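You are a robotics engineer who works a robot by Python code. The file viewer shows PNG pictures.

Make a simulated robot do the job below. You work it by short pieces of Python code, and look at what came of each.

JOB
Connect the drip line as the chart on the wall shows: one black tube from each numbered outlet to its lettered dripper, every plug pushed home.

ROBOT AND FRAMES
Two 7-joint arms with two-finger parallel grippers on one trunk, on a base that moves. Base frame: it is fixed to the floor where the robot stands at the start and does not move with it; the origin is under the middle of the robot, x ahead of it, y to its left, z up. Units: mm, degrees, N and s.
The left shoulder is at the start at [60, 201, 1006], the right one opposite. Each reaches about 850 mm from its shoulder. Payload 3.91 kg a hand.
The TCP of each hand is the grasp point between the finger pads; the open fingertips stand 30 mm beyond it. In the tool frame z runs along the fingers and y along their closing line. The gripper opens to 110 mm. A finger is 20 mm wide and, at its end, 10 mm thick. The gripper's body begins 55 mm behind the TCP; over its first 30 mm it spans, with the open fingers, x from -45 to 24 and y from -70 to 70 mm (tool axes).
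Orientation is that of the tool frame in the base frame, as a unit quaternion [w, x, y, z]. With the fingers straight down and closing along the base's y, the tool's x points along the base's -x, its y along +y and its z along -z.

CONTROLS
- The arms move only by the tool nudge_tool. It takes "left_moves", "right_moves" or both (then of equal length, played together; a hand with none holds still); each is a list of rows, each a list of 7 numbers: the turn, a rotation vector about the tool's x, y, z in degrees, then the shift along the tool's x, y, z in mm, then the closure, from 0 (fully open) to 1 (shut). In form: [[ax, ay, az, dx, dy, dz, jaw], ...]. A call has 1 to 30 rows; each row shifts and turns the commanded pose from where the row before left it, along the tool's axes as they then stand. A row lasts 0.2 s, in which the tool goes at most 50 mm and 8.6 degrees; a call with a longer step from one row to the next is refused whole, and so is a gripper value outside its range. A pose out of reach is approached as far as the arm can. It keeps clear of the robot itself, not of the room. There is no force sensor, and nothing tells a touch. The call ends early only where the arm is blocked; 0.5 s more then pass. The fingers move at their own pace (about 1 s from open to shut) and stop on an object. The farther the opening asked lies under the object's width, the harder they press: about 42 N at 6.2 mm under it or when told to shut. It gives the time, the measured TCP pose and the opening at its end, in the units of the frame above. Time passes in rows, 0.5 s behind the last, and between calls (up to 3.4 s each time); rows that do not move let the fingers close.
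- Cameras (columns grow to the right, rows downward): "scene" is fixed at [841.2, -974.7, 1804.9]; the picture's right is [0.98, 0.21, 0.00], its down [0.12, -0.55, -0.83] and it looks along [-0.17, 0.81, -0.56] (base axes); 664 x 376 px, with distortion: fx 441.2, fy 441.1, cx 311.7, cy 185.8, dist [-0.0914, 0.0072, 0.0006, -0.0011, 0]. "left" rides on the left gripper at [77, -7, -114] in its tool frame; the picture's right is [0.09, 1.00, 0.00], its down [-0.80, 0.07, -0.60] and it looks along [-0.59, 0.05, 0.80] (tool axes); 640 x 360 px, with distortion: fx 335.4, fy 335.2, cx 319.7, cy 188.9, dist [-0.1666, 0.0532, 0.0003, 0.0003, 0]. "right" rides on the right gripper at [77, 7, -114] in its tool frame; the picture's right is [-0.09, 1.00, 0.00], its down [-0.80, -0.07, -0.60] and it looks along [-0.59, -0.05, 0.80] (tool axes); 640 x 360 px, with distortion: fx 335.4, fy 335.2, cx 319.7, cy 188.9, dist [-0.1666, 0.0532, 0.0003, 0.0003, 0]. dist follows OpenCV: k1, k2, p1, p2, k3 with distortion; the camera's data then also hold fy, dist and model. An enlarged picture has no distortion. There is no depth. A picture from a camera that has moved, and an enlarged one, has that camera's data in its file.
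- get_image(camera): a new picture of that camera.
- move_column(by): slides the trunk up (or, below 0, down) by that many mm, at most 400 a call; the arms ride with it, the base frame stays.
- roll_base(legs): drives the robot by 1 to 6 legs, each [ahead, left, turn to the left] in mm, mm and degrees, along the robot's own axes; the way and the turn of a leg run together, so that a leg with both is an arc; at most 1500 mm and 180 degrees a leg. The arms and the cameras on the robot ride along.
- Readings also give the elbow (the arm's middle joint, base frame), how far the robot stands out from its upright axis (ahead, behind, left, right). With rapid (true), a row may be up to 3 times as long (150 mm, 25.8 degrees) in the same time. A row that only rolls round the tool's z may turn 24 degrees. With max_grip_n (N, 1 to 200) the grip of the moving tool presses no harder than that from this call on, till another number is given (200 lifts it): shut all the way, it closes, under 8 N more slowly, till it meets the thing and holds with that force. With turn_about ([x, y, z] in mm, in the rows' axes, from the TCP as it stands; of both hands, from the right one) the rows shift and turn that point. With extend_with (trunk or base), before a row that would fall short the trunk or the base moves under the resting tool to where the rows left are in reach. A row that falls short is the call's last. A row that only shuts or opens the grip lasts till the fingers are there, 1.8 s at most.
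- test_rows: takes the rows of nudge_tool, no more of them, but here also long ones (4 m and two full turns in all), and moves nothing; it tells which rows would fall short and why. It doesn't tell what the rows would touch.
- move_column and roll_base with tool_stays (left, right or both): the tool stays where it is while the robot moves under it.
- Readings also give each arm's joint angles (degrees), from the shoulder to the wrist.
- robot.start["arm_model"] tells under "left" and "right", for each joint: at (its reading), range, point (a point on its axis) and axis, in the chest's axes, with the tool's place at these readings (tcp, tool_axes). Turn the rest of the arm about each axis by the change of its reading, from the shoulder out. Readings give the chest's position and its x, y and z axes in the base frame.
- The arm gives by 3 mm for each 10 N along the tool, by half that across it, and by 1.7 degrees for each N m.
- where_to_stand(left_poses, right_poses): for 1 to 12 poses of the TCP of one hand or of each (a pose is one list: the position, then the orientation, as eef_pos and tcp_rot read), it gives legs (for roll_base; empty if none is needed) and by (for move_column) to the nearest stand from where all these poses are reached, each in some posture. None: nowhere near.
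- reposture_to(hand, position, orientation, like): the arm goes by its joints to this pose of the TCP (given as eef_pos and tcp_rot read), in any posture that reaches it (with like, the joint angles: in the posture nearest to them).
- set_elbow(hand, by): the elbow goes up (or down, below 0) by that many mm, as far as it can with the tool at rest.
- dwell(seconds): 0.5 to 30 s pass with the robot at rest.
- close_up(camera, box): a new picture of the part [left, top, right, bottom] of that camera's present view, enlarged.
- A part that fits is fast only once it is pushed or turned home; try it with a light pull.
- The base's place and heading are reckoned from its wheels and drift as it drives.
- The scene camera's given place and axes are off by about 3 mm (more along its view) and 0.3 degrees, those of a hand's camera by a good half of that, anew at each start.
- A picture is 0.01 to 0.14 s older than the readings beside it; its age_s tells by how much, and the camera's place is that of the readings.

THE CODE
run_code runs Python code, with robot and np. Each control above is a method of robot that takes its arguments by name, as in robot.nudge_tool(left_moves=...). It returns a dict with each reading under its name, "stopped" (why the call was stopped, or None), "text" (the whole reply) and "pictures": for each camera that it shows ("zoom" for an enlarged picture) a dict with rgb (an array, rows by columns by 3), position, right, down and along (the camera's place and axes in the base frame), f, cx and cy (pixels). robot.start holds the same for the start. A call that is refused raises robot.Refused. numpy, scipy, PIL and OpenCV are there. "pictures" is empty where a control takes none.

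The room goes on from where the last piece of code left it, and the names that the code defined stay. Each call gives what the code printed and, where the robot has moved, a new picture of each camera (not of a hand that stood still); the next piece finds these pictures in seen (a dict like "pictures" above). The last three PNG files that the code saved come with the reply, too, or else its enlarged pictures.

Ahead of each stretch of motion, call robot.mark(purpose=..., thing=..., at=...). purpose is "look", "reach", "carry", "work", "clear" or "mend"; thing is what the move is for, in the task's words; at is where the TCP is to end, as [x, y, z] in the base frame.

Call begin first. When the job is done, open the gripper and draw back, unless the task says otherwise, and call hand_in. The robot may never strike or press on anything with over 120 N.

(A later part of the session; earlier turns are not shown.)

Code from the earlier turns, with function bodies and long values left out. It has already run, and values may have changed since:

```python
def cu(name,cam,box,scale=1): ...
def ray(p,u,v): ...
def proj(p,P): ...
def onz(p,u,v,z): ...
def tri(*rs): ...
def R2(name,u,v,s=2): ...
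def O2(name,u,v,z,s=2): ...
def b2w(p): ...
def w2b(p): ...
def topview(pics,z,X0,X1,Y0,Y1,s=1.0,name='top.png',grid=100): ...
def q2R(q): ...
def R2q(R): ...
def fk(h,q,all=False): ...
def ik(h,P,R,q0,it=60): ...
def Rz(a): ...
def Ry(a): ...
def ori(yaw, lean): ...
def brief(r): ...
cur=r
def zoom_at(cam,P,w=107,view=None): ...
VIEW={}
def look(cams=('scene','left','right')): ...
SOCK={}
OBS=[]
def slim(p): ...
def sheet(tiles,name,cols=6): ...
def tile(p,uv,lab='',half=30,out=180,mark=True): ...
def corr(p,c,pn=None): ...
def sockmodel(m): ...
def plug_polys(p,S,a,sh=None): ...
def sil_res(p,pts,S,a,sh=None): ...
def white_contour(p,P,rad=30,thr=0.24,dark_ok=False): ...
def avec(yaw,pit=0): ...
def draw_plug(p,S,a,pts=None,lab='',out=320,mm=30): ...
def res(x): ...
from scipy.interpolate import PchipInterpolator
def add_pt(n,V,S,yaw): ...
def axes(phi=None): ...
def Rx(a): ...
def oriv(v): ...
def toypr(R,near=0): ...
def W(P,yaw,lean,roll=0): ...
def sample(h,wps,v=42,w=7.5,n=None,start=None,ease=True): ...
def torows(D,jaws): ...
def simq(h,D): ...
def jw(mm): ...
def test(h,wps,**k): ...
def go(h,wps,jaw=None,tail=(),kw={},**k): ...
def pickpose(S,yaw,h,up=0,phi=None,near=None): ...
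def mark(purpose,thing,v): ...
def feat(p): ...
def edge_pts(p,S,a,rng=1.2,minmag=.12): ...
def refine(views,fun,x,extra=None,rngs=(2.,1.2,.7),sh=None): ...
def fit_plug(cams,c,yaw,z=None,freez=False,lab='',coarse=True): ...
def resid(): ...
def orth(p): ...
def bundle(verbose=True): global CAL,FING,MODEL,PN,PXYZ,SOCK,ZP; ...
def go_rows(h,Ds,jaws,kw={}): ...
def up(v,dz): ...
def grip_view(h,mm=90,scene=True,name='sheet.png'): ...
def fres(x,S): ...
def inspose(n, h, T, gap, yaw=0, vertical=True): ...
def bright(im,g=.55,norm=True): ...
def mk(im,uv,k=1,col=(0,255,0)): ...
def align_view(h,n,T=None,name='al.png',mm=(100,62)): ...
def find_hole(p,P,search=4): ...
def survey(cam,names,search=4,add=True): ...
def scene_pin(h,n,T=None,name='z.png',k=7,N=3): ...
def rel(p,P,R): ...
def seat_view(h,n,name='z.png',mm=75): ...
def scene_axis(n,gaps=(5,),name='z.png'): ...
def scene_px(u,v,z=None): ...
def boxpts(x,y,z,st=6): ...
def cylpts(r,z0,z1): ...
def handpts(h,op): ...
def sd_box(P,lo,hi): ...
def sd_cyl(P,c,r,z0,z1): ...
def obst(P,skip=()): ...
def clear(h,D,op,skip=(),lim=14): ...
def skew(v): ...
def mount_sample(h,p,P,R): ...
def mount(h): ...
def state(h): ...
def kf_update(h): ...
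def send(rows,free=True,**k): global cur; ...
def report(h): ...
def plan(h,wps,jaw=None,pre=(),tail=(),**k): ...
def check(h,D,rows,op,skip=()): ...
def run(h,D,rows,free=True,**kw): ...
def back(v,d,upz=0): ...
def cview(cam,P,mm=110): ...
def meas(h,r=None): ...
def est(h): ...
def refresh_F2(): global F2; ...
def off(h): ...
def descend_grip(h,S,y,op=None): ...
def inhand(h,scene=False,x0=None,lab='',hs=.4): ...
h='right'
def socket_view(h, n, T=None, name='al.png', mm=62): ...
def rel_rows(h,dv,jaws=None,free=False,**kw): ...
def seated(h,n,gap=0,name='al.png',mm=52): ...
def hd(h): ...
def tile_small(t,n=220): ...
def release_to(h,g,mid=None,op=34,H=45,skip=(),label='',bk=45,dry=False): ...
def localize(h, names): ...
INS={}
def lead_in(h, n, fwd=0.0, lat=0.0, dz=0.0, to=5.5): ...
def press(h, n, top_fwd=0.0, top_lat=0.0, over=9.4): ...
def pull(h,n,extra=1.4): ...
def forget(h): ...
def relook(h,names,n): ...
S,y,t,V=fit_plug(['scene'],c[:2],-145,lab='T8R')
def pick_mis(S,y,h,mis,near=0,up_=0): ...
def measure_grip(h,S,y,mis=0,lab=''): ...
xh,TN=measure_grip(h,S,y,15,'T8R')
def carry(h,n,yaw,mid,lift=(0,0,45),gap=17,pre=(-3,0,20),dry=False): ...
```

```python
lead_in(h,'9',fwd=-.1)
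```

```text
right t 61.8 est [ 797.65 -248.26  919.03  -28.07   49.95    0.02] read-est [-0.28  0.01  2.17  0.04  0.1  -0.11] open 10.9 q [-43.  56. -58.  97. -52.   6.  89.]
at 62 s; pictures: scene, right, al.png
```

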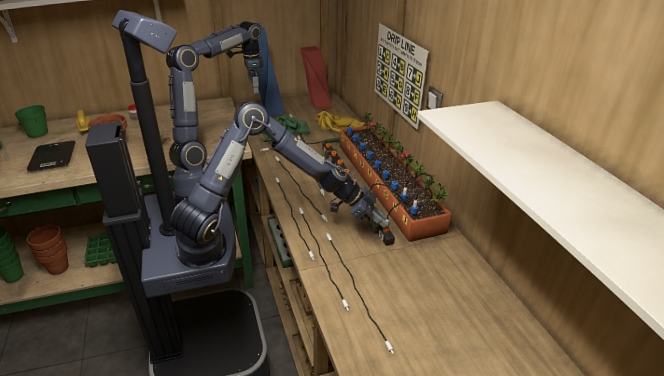

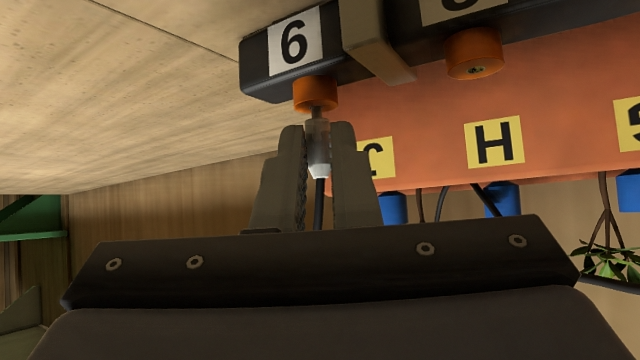

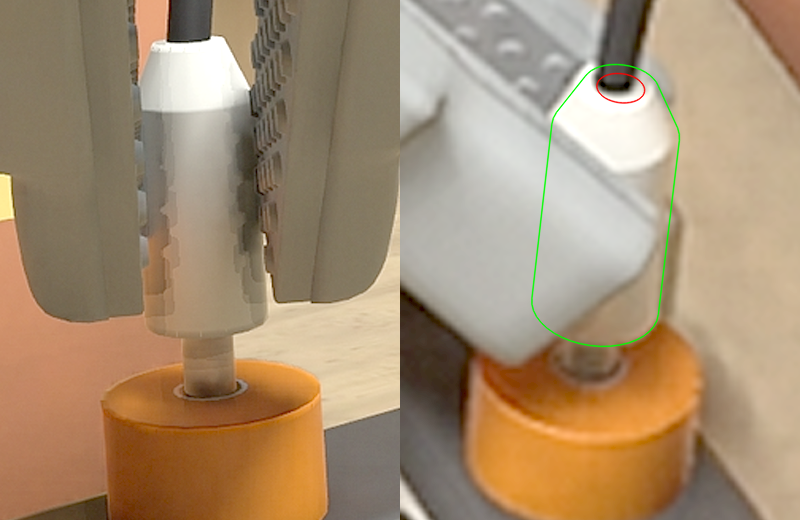

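```python
press(h,'9',top_fwd=-.6);pull(h,'9')
```

```text
right t 62.7 est [ 799.92 -249.48  904.13  -28.07   49.95    0.02] read-est [-1.77  1.82  8.37 -0.17  0.87 -0.01] open 10.9 q [-44.  59. -60.  97. -51.   3.  90.]
right t 63.5 est [ 797.33 -248.1   914.93  -28.07   49.95    0.02] read-est [ 1.21  0.11 -2.03  0.24  0.1   0.05] open 10.9 q [-43.  57. -58.  97. -51.   4.  89.]
at 64 s; pictures: scene, right, al.png, pull.png
```

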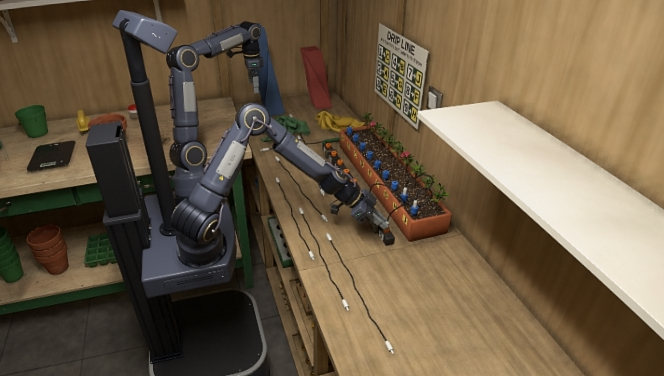

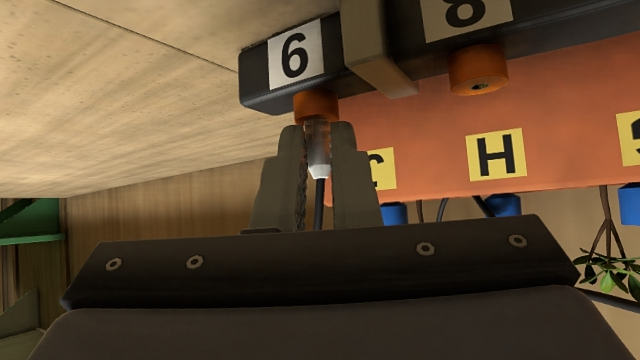

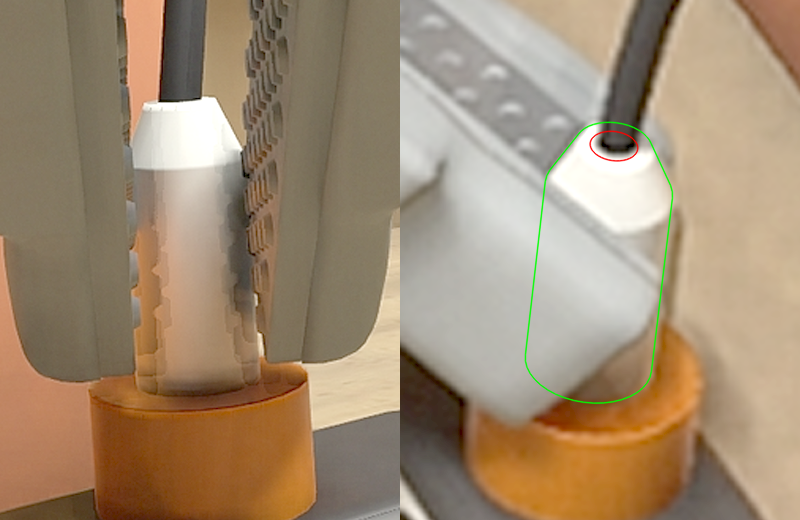

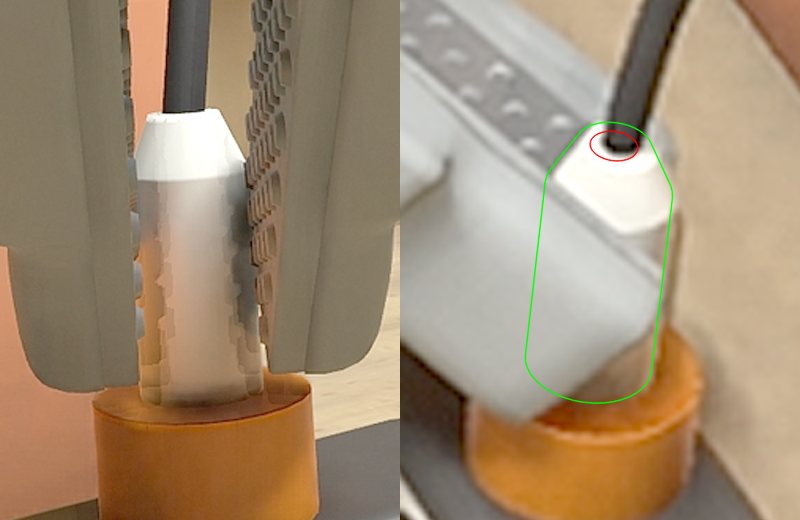

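```python
S,y,t,V=fit_plug(['scene'],scene_px(345,305)[:2],-90,lab='T6R')
g=pickpose(S,y,h,near=60);print(g)
release_to(h,g,[W([690,-350,965],30,5)],H=40,skip='9',label='plug of the black tube for dripper G')
cu('z','scene',[340,150,460,290],1.5);
```

```text
T6R ['scene'] shoulder [ 594.68 -503.43  846.92] yaw -89.2 med 0.13
[ 594.3  -474.83  869.92   90.77  -40.      0.  ]
clear {}
24 rows; every row is in reach | q min [-51.  21. -60.  77. -74.   7. -63.] max [ 15.  53.   5. 107. -18.  76.  88.] step 20.0
right t 69.1 est [ 594.26 -475.14  909.75   90.78  -40.05   -0.04] read-est [-0.16 -0.59 -0.35 -0.02 -0.16 -0.07] open 33.8 q [ 13.  25.  -5. 106. -74.  57. -59.]
z {'position': array([ 841.2, -974.7, 1804.9]), 'right': array([0.98, 0.21, 0.  ]), 'down': array([ 0.12, -0.55, -0.83]), 'along': array([-0.17,  0.81, -0.56]), 'f': 1168.8, 'cx': 94.6, 'cy': 96.0, 'age_s': 0.02} (377, 664, 3)
at 69 s; pictures: scene, right, z.png
```

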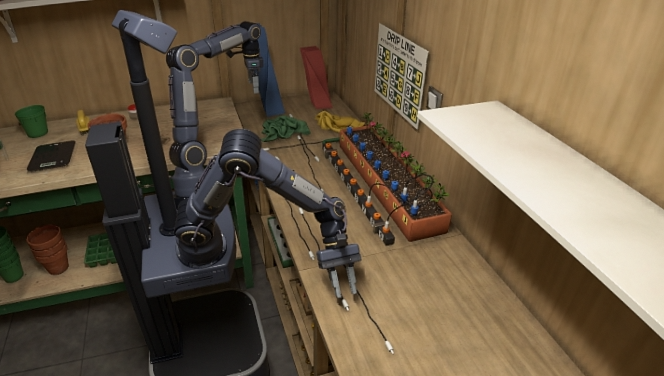

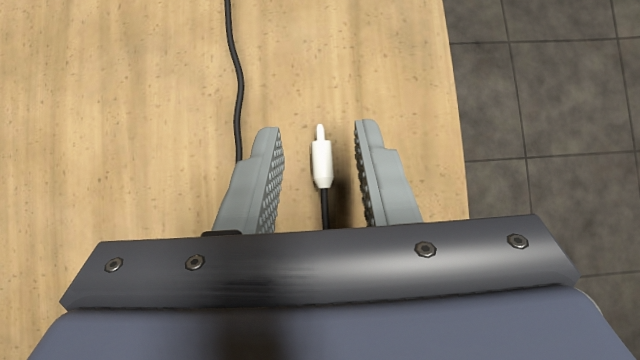

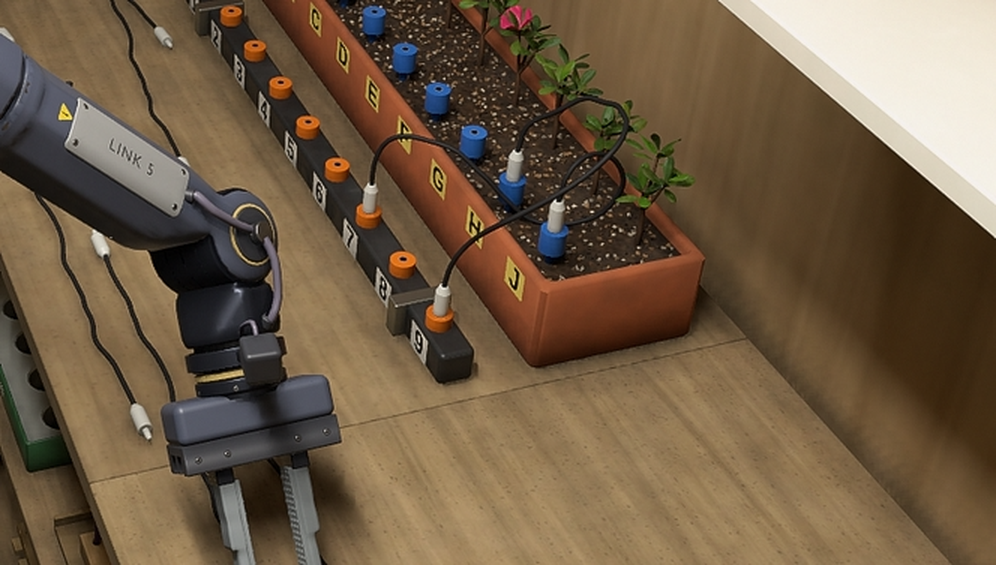

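```python
xh,TN=measure_grip(h,S,y,0,'T6R')
if 27.3<xh[0]<31.5 and 10<cur[h+'_opening']<11.6:
    carry(h,'G',-18,[700,-270,1030],lift=(5,10,55),pre=(-35,5,35))
    cu('z','scene',[320,150,440,290],1.5)
```

```text
T6R ['right'] shoulder [ 594.53 -501.49  846.92] yaw -89.0 med 0.04
right t 71.2 est [ 593.9  -472.79  870.41   90.99  -40.05    0.02] read-est [-0.45  0.49  0.99  0.16 -0.15  0.01] open 10.6 q [ 14.  30.  -6. 107. -79.  53. -52.]
right in hand a,h,y,pitch,yaw [ 29.41 -24.27   0.76   0.37   0.55] med 0.06
clear {}
21 rows; every row is in reach | q min [-33.  23. -26.  66. -72.  34. -66.] max [ 14.  55.   6. 105. -19.  81.  68.] step 13.0
right t 76.8 est [ 888.41 -102.46  994.34  -18.08   49.99   -0.01] read-est [ 0.45 -0.55 -0.44 -0.15  0.01  0.03] open 10.5 q [-33.  54. -25.  66. -48.  34.  68.]
z {'position': array([ 841.2, -974.7, 1804.9]), 'right': array([0.98, 0.21, 0.  ]), 'down': array([ 0.12, -0.55, -0.83]), 'along': array([-0.17,  0.81, -0.56]), 'f': 1171.8, 'cx': 148.0, 'cy': 96.0, 'age_s': 0.046} (377, 664, 3)
at 77 s; pictures: scene, right, sheet.png, z.png
```

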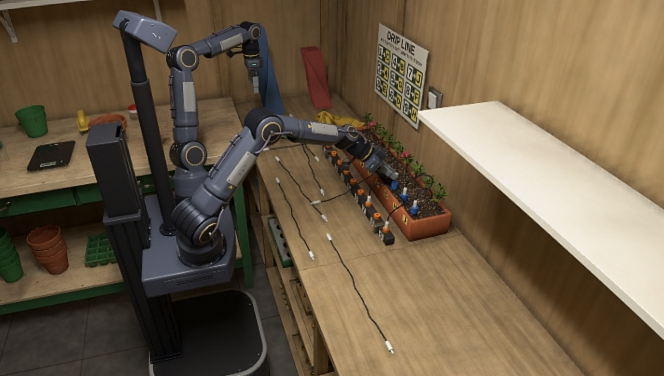

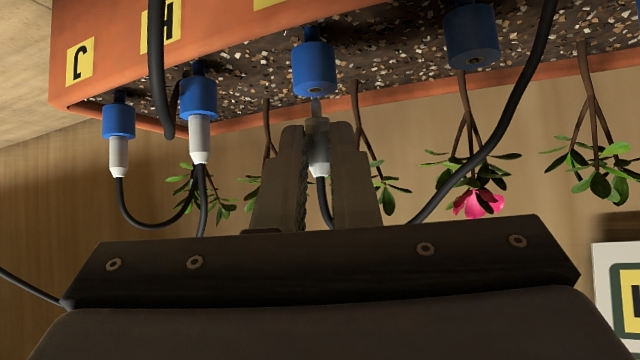

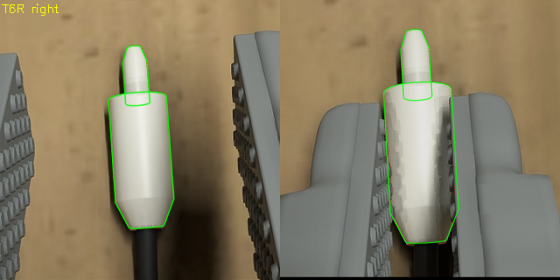

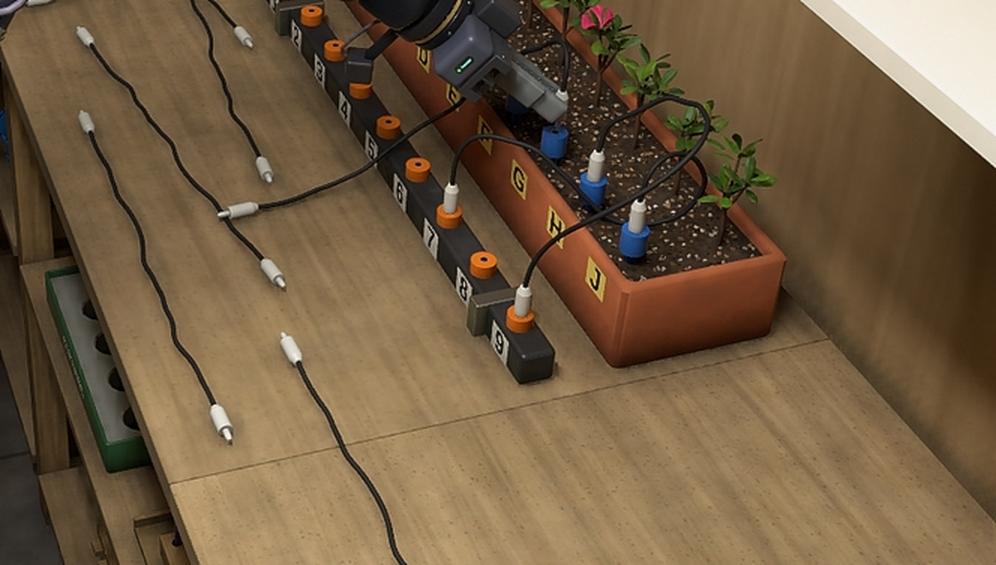

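```python
tl=relook(h,['F','G'],'G')
```

```text
right F off mm [0.08 1.59] 0.58
right G off mm [-0.28  1.5 ] 0.51
pose fix [ 0.09  0.08 -0.9  -0.01  0.06  0.01] model [813.93  37.47 884.77   0.02  -0.01   0.76  74.    95.11   0.4   63.82]
shoulder-socket [ 0.81 -0.34 15.31] tip [ 0.8  -0.34  4.31] 11.3 px/mm
at 77 s; pictures: al.png
```

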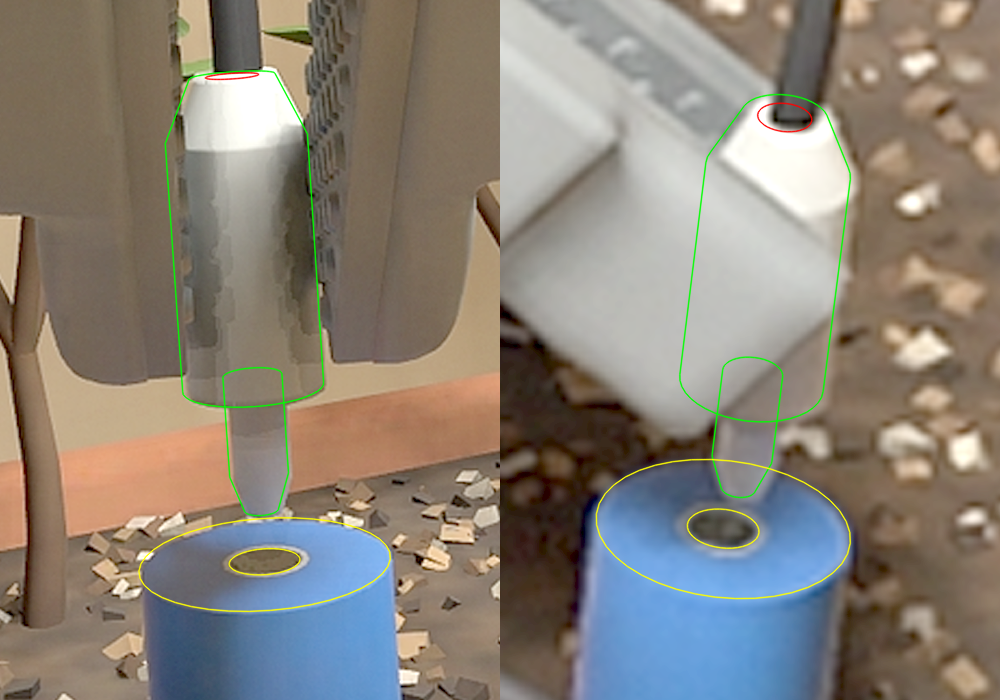

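```python
lead_in(h,'G',fwd=.6,dz=-.2)
```

```text
right t 77.7 est [ 887.69 -102.15  984.73  -18.08   49.99   -0.01] read-est [ 0.96  0.85  1.37 -0.26  0.27  0.06] open 10.5 q [-33.  55. -26.  67. -49.  33.  69.]
at 78 s; pictures: scene, right, al.png
```

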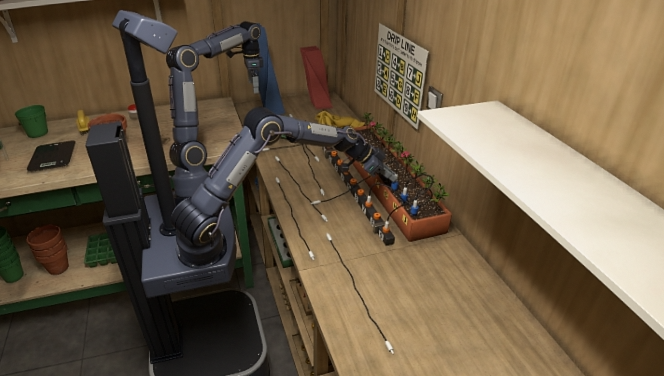

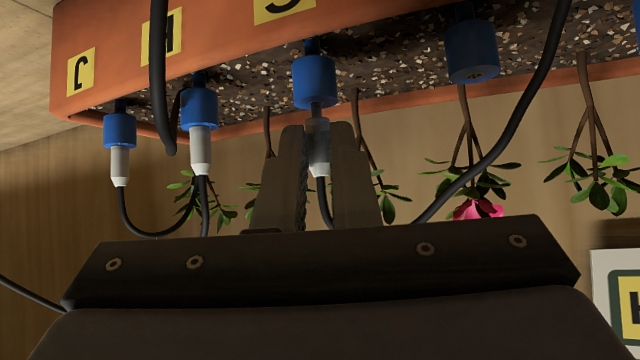

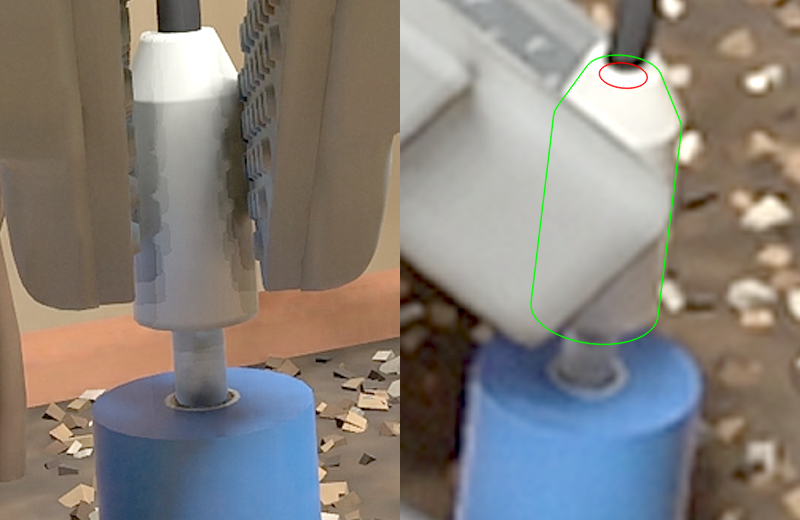

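```python
INS[h]['gap']+=.9
press(h,'G',top_fwd=0.1);pull(h,'G')
```

```text
right t 78.7 est [ 889.68 -102.8   968.93  -18.08   49.99   -0.01] read-est [-2.45  0.33  8.27  0.1   0.95  0.21] open 10.5 q [-34.  56. -28.  68. -50.  31.  72.]
right t 79.6 est [ 886.89 -101.89  979.73  -18.08   49.99   -0.01] read-est [ 0.26 -0.3  -2.13 -0.2  -0.   -0.07] open 10.5 q [-33.  55. -27.  67. -49.  32.  70.]
at 80 s; pictures: scene, right, al.png, pull.png
```

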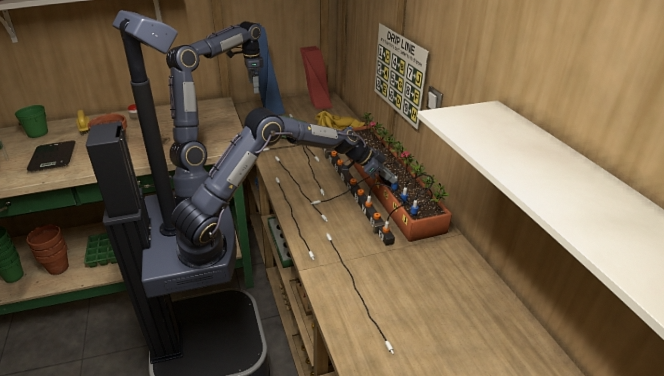

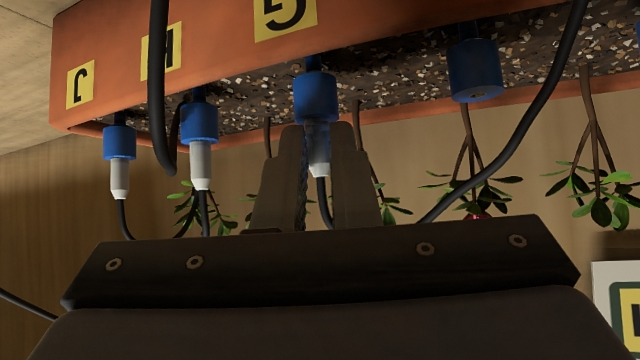

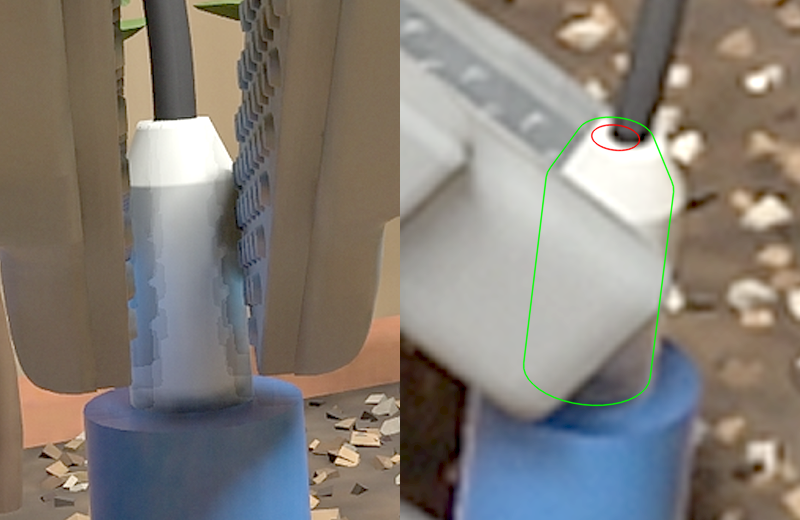

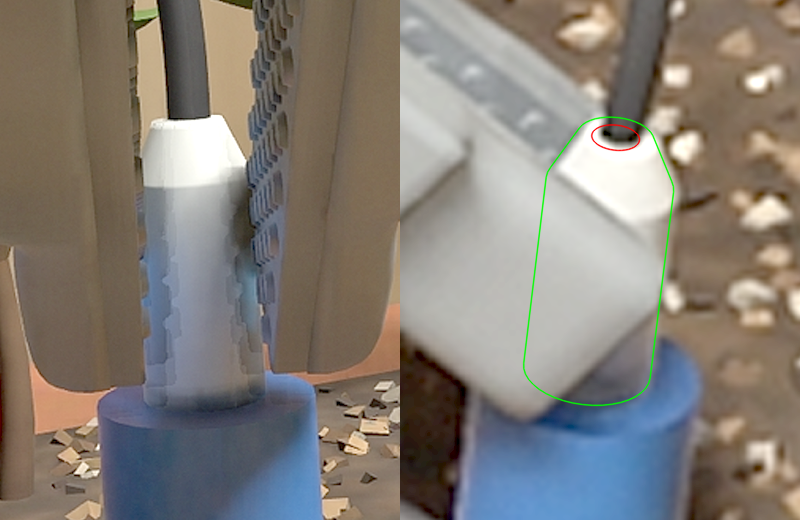

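```python
PG=cview(h,SOCK['F']+[0,0,30],400)[0]
S,y,t,V=fit_plug(['scene'],(655,-656),-88,lab='T7R')
g=pickpose(S,y,h,near=60);print(g)
release_to(h,g,[W([725,-340,1020],32,8)],H=40,skip='G',label='plug of the black tube for outlet 8',bk=55)
ZS=cu('z','scene',[320,150,440,260],2)
```

```text
T7R ['scene'] shoulder [ 655.13 -666.77  847.01] yaw -88.1 med 0.13
[ 654.18 -638.19  870.01   91.91  -40.      0.  ]
clear {}
23 rows; every row is in reach | q min [-40.  26. -28.  59. -63.  32. -89.] max [ 28.  53.   5.  88. -17.  86.  72.] step 17.0
right t 85.8 est [ 654.07 -639.12  909.06   91.94  -39.94   -0.06] read-est [-0.67 -1.94 -0.86  0.07  0.05 -0.12] open 33.6 q [ 28.  37.  -7.  74. -63.  48. -89.]
z {'position': array([ 841.2, -974.7, 1804.9]), 'right': array([0.98, 0.21, 0.  ]), 'down': array([ 0.12, -0.55, -0.83]), 'along': array([-0.17,  0.81, -0.56]), 'f': 1495.0, 'cx': 98.0, 'cy': 122.5, 'age_s': 0.038} (377, 664, 3)
at 86 s; pictures: scene, right, z.png
```

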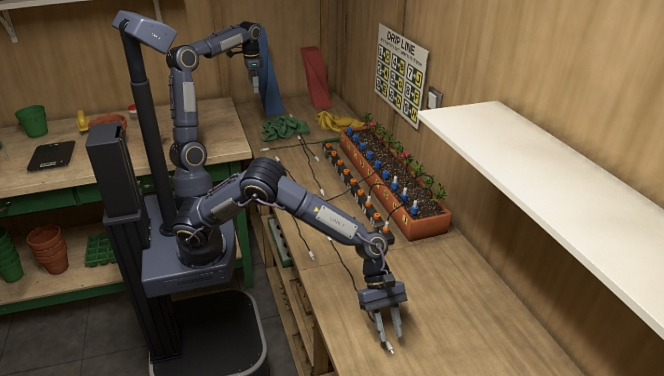

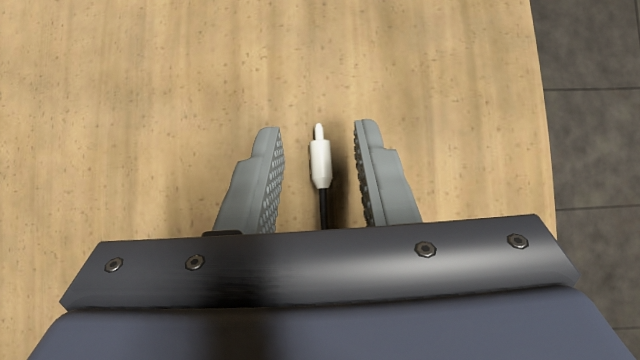

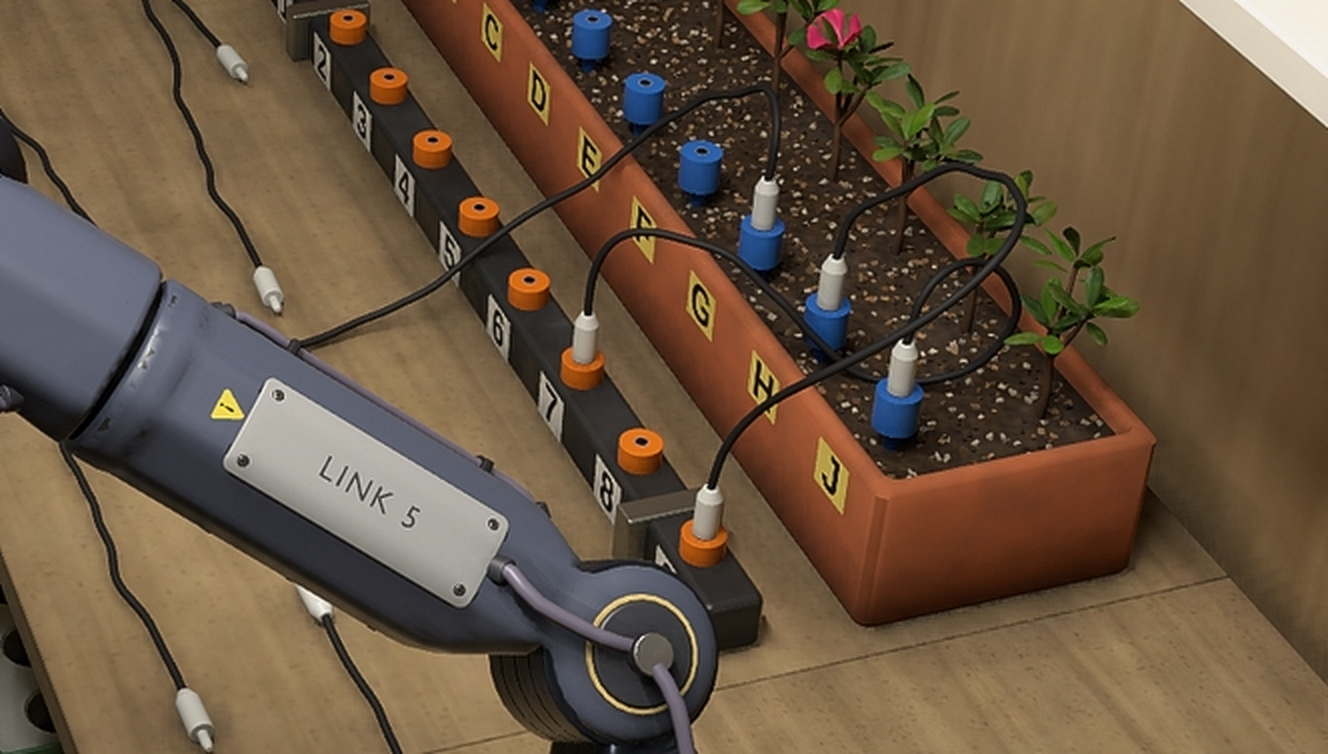

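```python
def dense(pl,n=12): pl=np.array(pl,float);t=np.arange(len(pl));return PchipInterpolator(t,pl)(np.linspace(0,len(pl)-1,n*len(pl)))
def curve3(p1,pl1,p2,pl2):
    R2_=[ray(p2,*q) for q in dense(pl2)];out=[]
    for q in pl1:
        r1=ray(p1,*q);c=[tri(r1,r) for r in R2_];k=int(np.argmin([x[1][0] for x in c]));out.append(np.r_[w2b(c[k][0]),c[k][1][0]])
    return np.array(out)
def fullview(p,cam='right'):
    q=dict(p);q.update({k:VIEW[cam][k] for k in('f','fy','cx','cy','dist')});return q
ps=corr(ZS,CAL['scene'])
print(curve3(fullview(PG),[(412,222),(440,192),(470,172),(500,148),(530,110),(555,70),(572,35),(587,0)],ps,(np.array([(772,170),(776,115),(757,90),(700,100),(640,140),(590,180),(520,220),(460,265),(400,305),(300,345)])+.5)/2-.5).round())
print(curve3(fullview(PG),[(160,0),(157,60),(160,120),(170,170)],ps,(np.array([(587,310),(595,265),(620,238),(650,232),(700,243),(750,275),(800,330)])+.5)/2-.5).round())
xh,TN=measure_grip(h,S,y,0,'T7R')
```

```text
[[ 927.  -69. 1000.    0.]
 [ 883.  -54.  988.    0.]
 [ 945.  -39.  977.    0.]
 [ 955.  -22.  965.    0.]
 [ 970.   -0.  943.    0.]
 [ 983.   20.  917.    0.]
 [ 886.   -4.  939.    0.]
 [ 879.   -1.  931.    0.]]
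[[ 816. -112.  938.    0.]
 [ 819. -115.  952.    0.]
 [ 827. -122.  965.    0.]
 [ 862. -155.  972.    0.]]
T7R ['right'] shoulder [ 655.49 -665.37  847.01] yaw -88.0 med 0.05
right t 87.7 est [ 654.19 -636.63  869.68   91.98  -39.96   -0.01] read-est [-0.55  0.21 -0.48 -0.03  0.11 -0.03] open 10.7 q [ 28.  41.  -9.  75. -65.  45. -84.]
right in hand a,h,y,pitch,yaw [ 29.24 -22.68   0.65   0.5    0.1 ] med 0.03
at 88 s; pictures: scene, right, sheet.png
```

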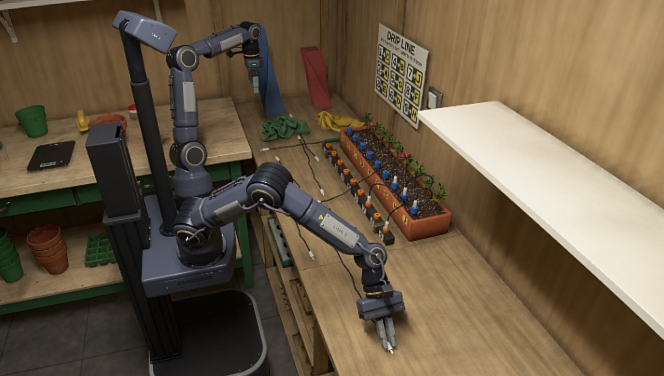

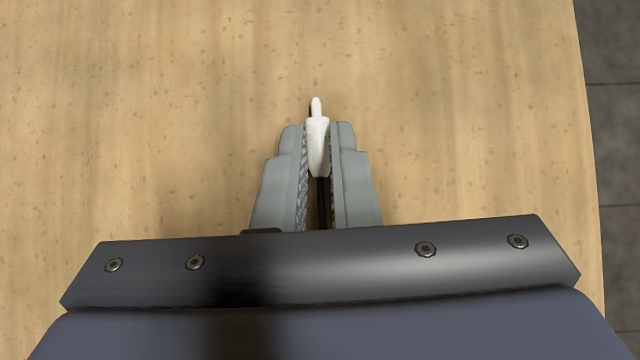

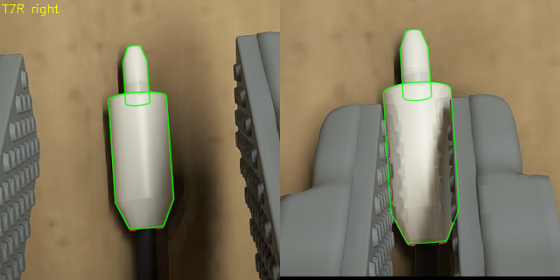

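```python
carry(h,'8',-15,[715,-400,1000],lift=(3,20,55),pre=(-25,-5,35))
cu('z','scene',[300,150,440,290],1.5);
```

```text
clear {}
21 rows; every row is in reach | q min [-48.  23. -56.  55. -61.   1. -92.] max [ 28.  54.   6. 101. -14.  84.  79.] step 21.0
right t 92.4 est [ 795.01 -179.46  930.73  -15.05   50.03   -0.06] read-est [ 0.02 -0.39  0.07 -0.14  0.08 -0.21] open 10.7 q [-48.  54. -56.  99. -46.   1.  76.]
z {'position': array([ 841.2, -974.7, 1804.9]), 'right': array([0.98, 0.21, 0.  ]), 'down': array([ 0.12, -0.55, -0.83]), 'along': array([-0.17,  0.81, -0.56]), 'f': 1171.8, 'cx': 174.7, 'cy': 96.0, 'age_s': 0.024} (377, 664, 3)
at 93 s; pictures: scene, right, z.png
```

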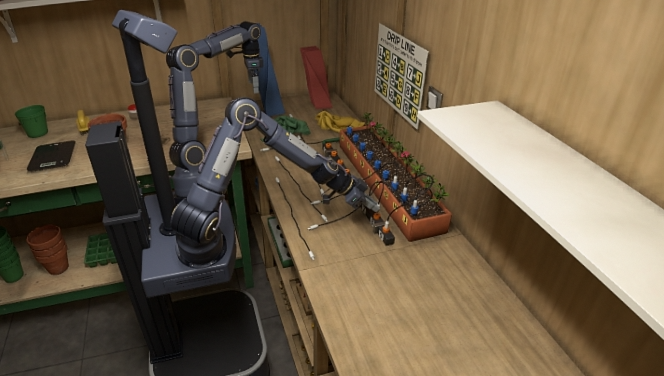

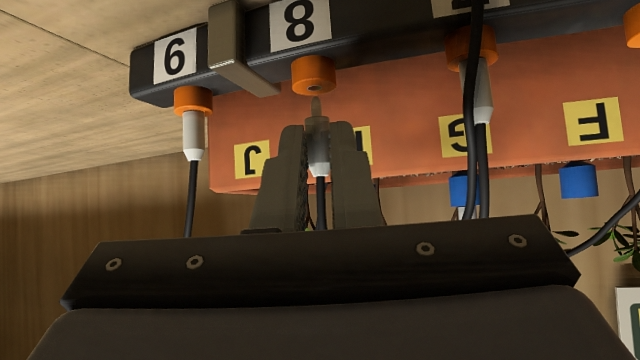

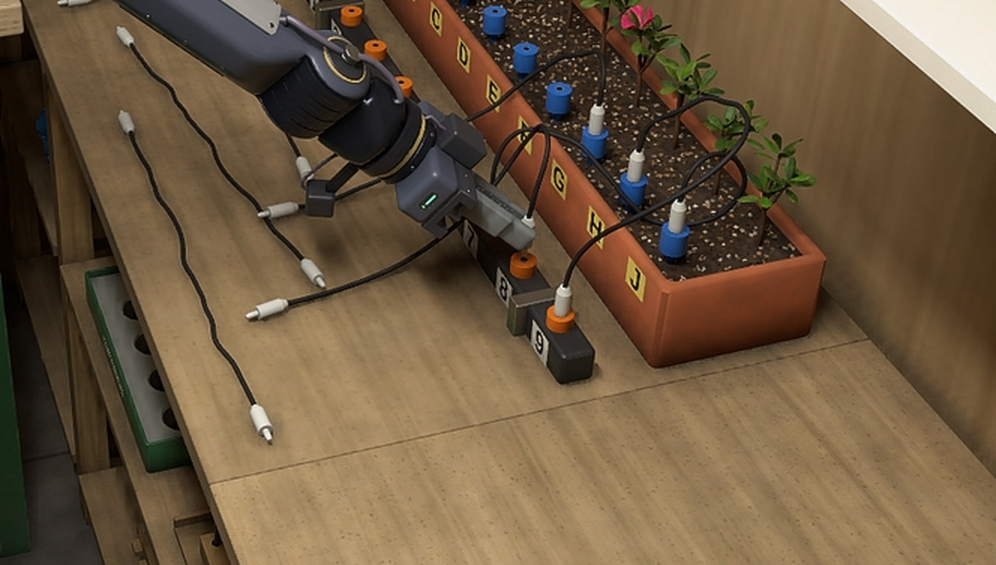

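```python
tl=relook(h,['8'],'8')
```

```text
right 8 off mm [-0.25  0.83] 0.46
pose fix [-0.15  0.11 -0.37 -0.    0.05  0.01] model [813.91  37.38 884.95   0.02  -0.01   0.76  73.99  95.13   0.49  63.75]
shoulder-socket [ 0.15  0.04 16.14] tip [0.14 0.04 5.14] 11.3 px/mm
at 93 s; pictures: al.png
```

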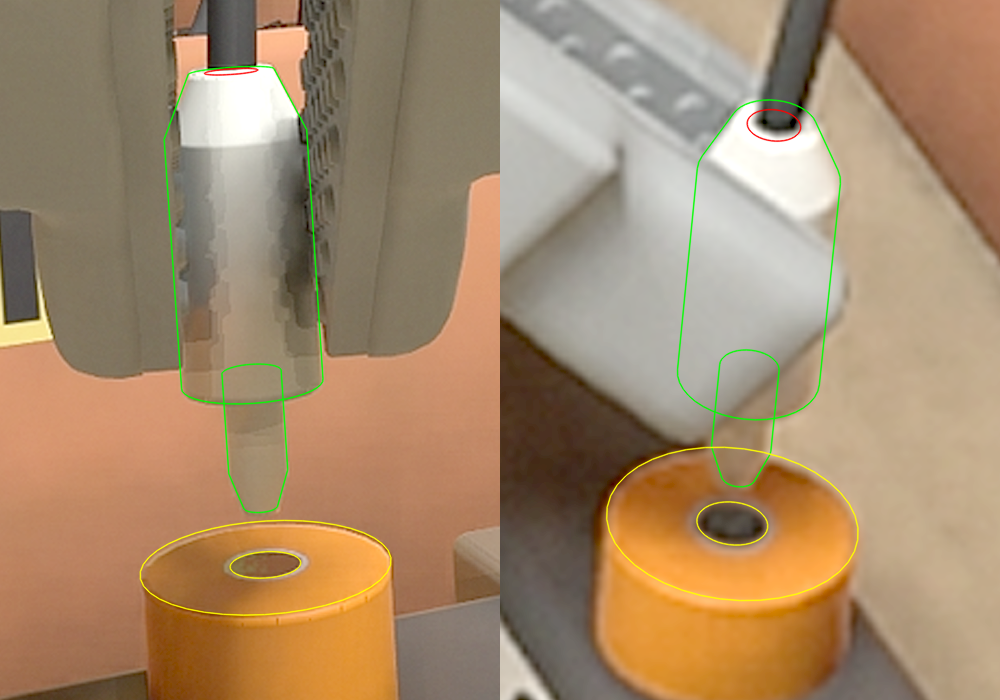

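```python
lead_in(h,'8',fwd=0.1)
```

```text
right t 94.3 est [ 795.44 -179.66  920.09  -15.05   50.03   -0.06] read-est [-0.41  1.29  1.71  0.02  0.13 -0.16] open 10.7 q [-49.  56. -58.  99. -45.  -1.  77.]
at 95 s; pictures: scene, right, al.png
```

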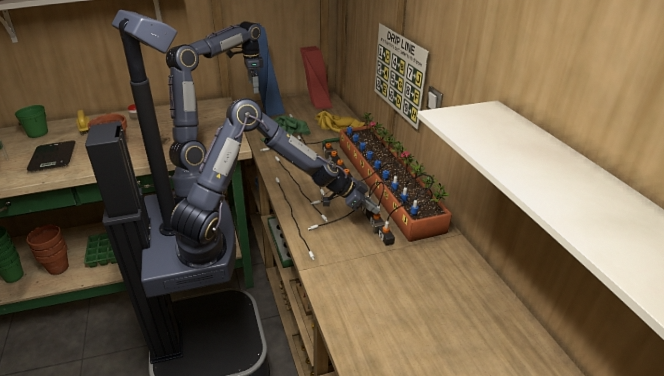

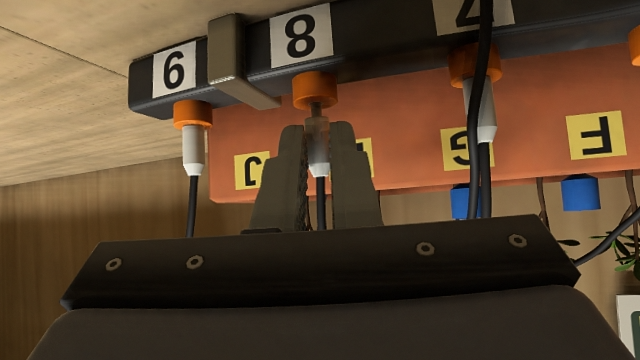

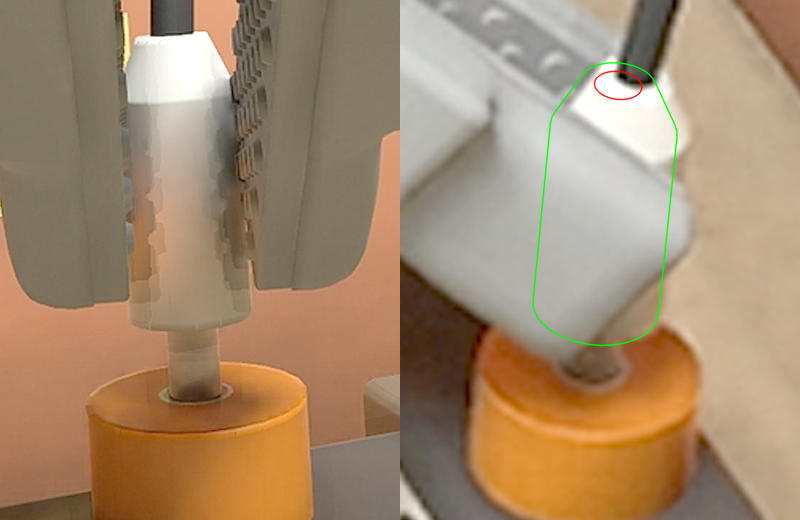

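```python
look();seated(h,'8',7.5)
```

```text
at 95 s; pictures: al.png
```

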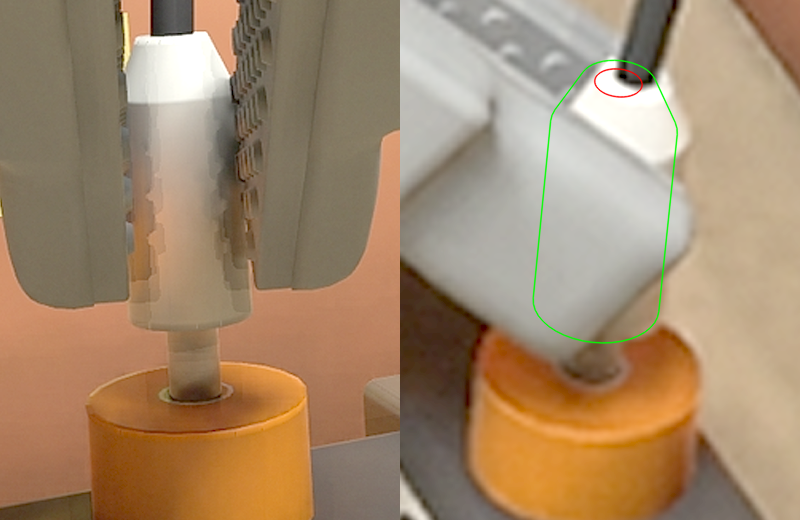

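```python
INS[h]['gap']+=.5
press(h,'8',top_fwd=1.8);pull(h,'8')
c=scene_px(313,227);print(c)
S,y,t,V=fit_plug(['scene'],c[:2],-175,lab='T7L');sheet(tile_small(t),'sheet.png',1)
```

```text
right t 95.5 est [ 796.31 -179.89  904.69  -15.05   50.03   -0.06] read-est [-1.82  1.36  9.71 -0.04  1.02 -0.11] open 10.7 q [-50.  60. -60. 100. -43.  -4.  78.]
right t 96.3 est [ 793.47 -179.13  915.49  -15.05   50.03   -0.06] read-est [ 1.1   0.55 -0.69 -0.04  0.07 -0.26] open 10.7 q [-49.  58. -58. 100. -44.  -2.  77.]
[ 602.45 -142.32  847.15]
T7L ['scene'] shoulder [ 593.33 -146.8   847.15] yaw -166.9 med 0.11
at 96 s; pictures: scene, right, al.png, pull.png, sheet.png
```

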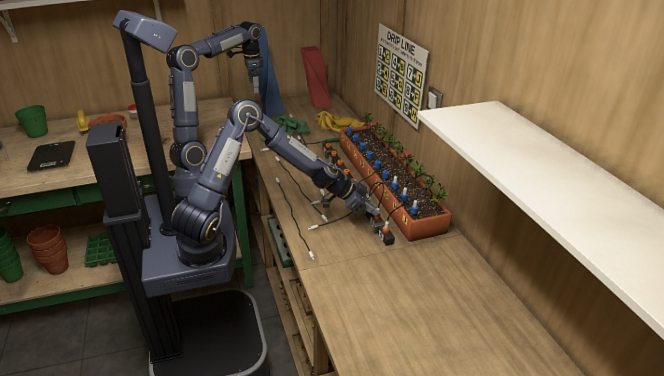

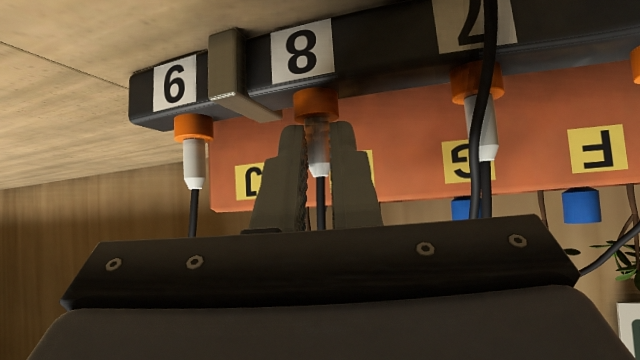

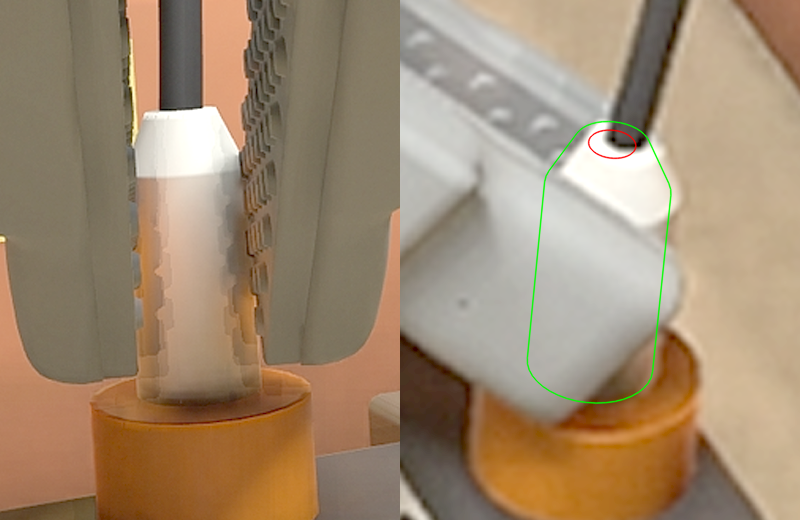

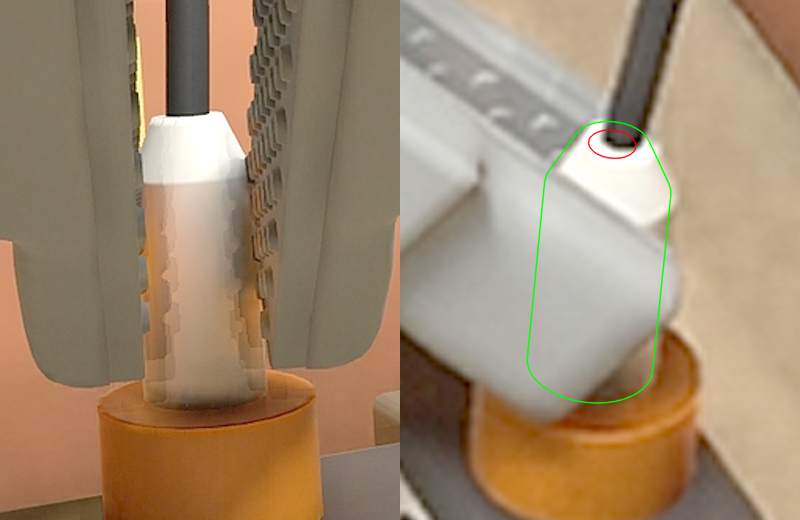

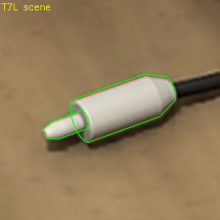

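```python
g=pickpose(S,y,h,near=0);print(g)
release_to(h,g,[W([690,-165,975],0,8)],H=40,skip='8',label='other plug of the black tube for dripper F')
ZS=cu('z','scene',[320,150,440,260],1.5)
```

```text
[ 621.18 -140.3   870.15   13.14  -40.      0.  ]
clear {}
17 rows; every row is in reach | q min [-57.  27. -60.  70. -48.  -1.   6.] max [-16.  55.  -7. 107. -12. 101.  76.] step 15.0
right t 100.9 est [ 621.21 -140.28  910.95   13.15  -40.      0.1 ] read-est [0.06 0.04 0.95 0.01 0.07 0.21] open 33.6 q [-15.  54.  -6.  70. -12. 101.   6.]
z {'position': array([ 841.2, -974.7, 1804.9]), 'right': array([0.98, 0.21, 0.  ]), 'down': array([ 0.12, -0.55, -0.83]), 'along': array([-0.17,  0.81, -0.56]), 'f': 1495.0, 'cx': 98.0, 'cy': 122.5, 'age_s': 0.024} (377, 664, 3)
at 101 s; pictures: scene, right, z.png
```

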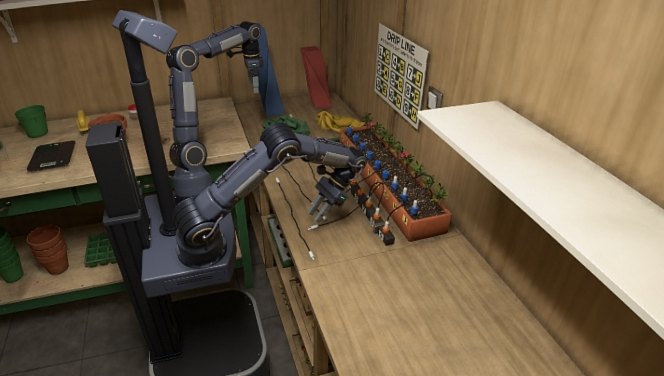

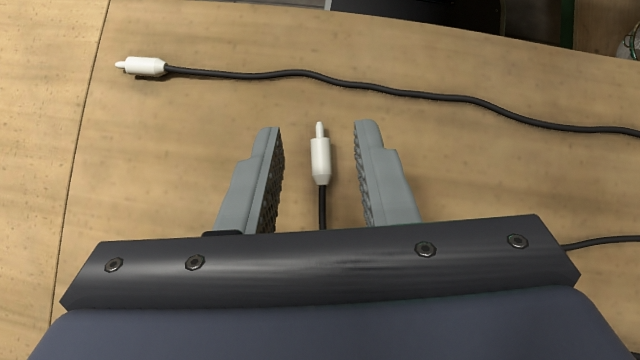

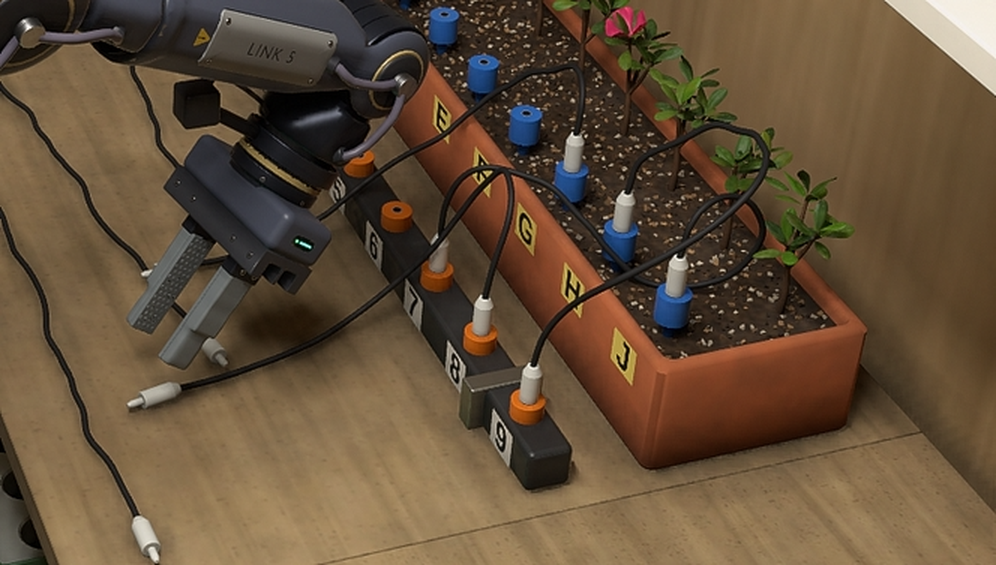

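```python
xh,TN=measure_grip(h,S,y,0,'T7L')
if 27.3<xh[0]<31.5 and 10<cur[h+'_opening']<11.6:
    carry(h,'F',-5,[695,-85,1000],lift=(3,3,50),pre=(-50,-6,10))
    cu('z','scene',[320,140,440,250],1.5)
```

```text
T7L ['right'] shoulder [ 593.81 -146.52  847.15] yaw -167.6 med 0.04
right t 103.1 est [ 621.23 -140.37  870.61   12.41  -40.01    0.06] read-est [-1.12  0.08  0.89  0.12  0.02  0.18] open 11.3 q [-14.  57.  -7.  71. -12.  96.   6.]
right in hand a,h,y,pitch,yaw [ 26.87 -23.08   0.84   0.22   0.27] med 0.03
at 103 s; pictures: scene, right, sheet.png
```

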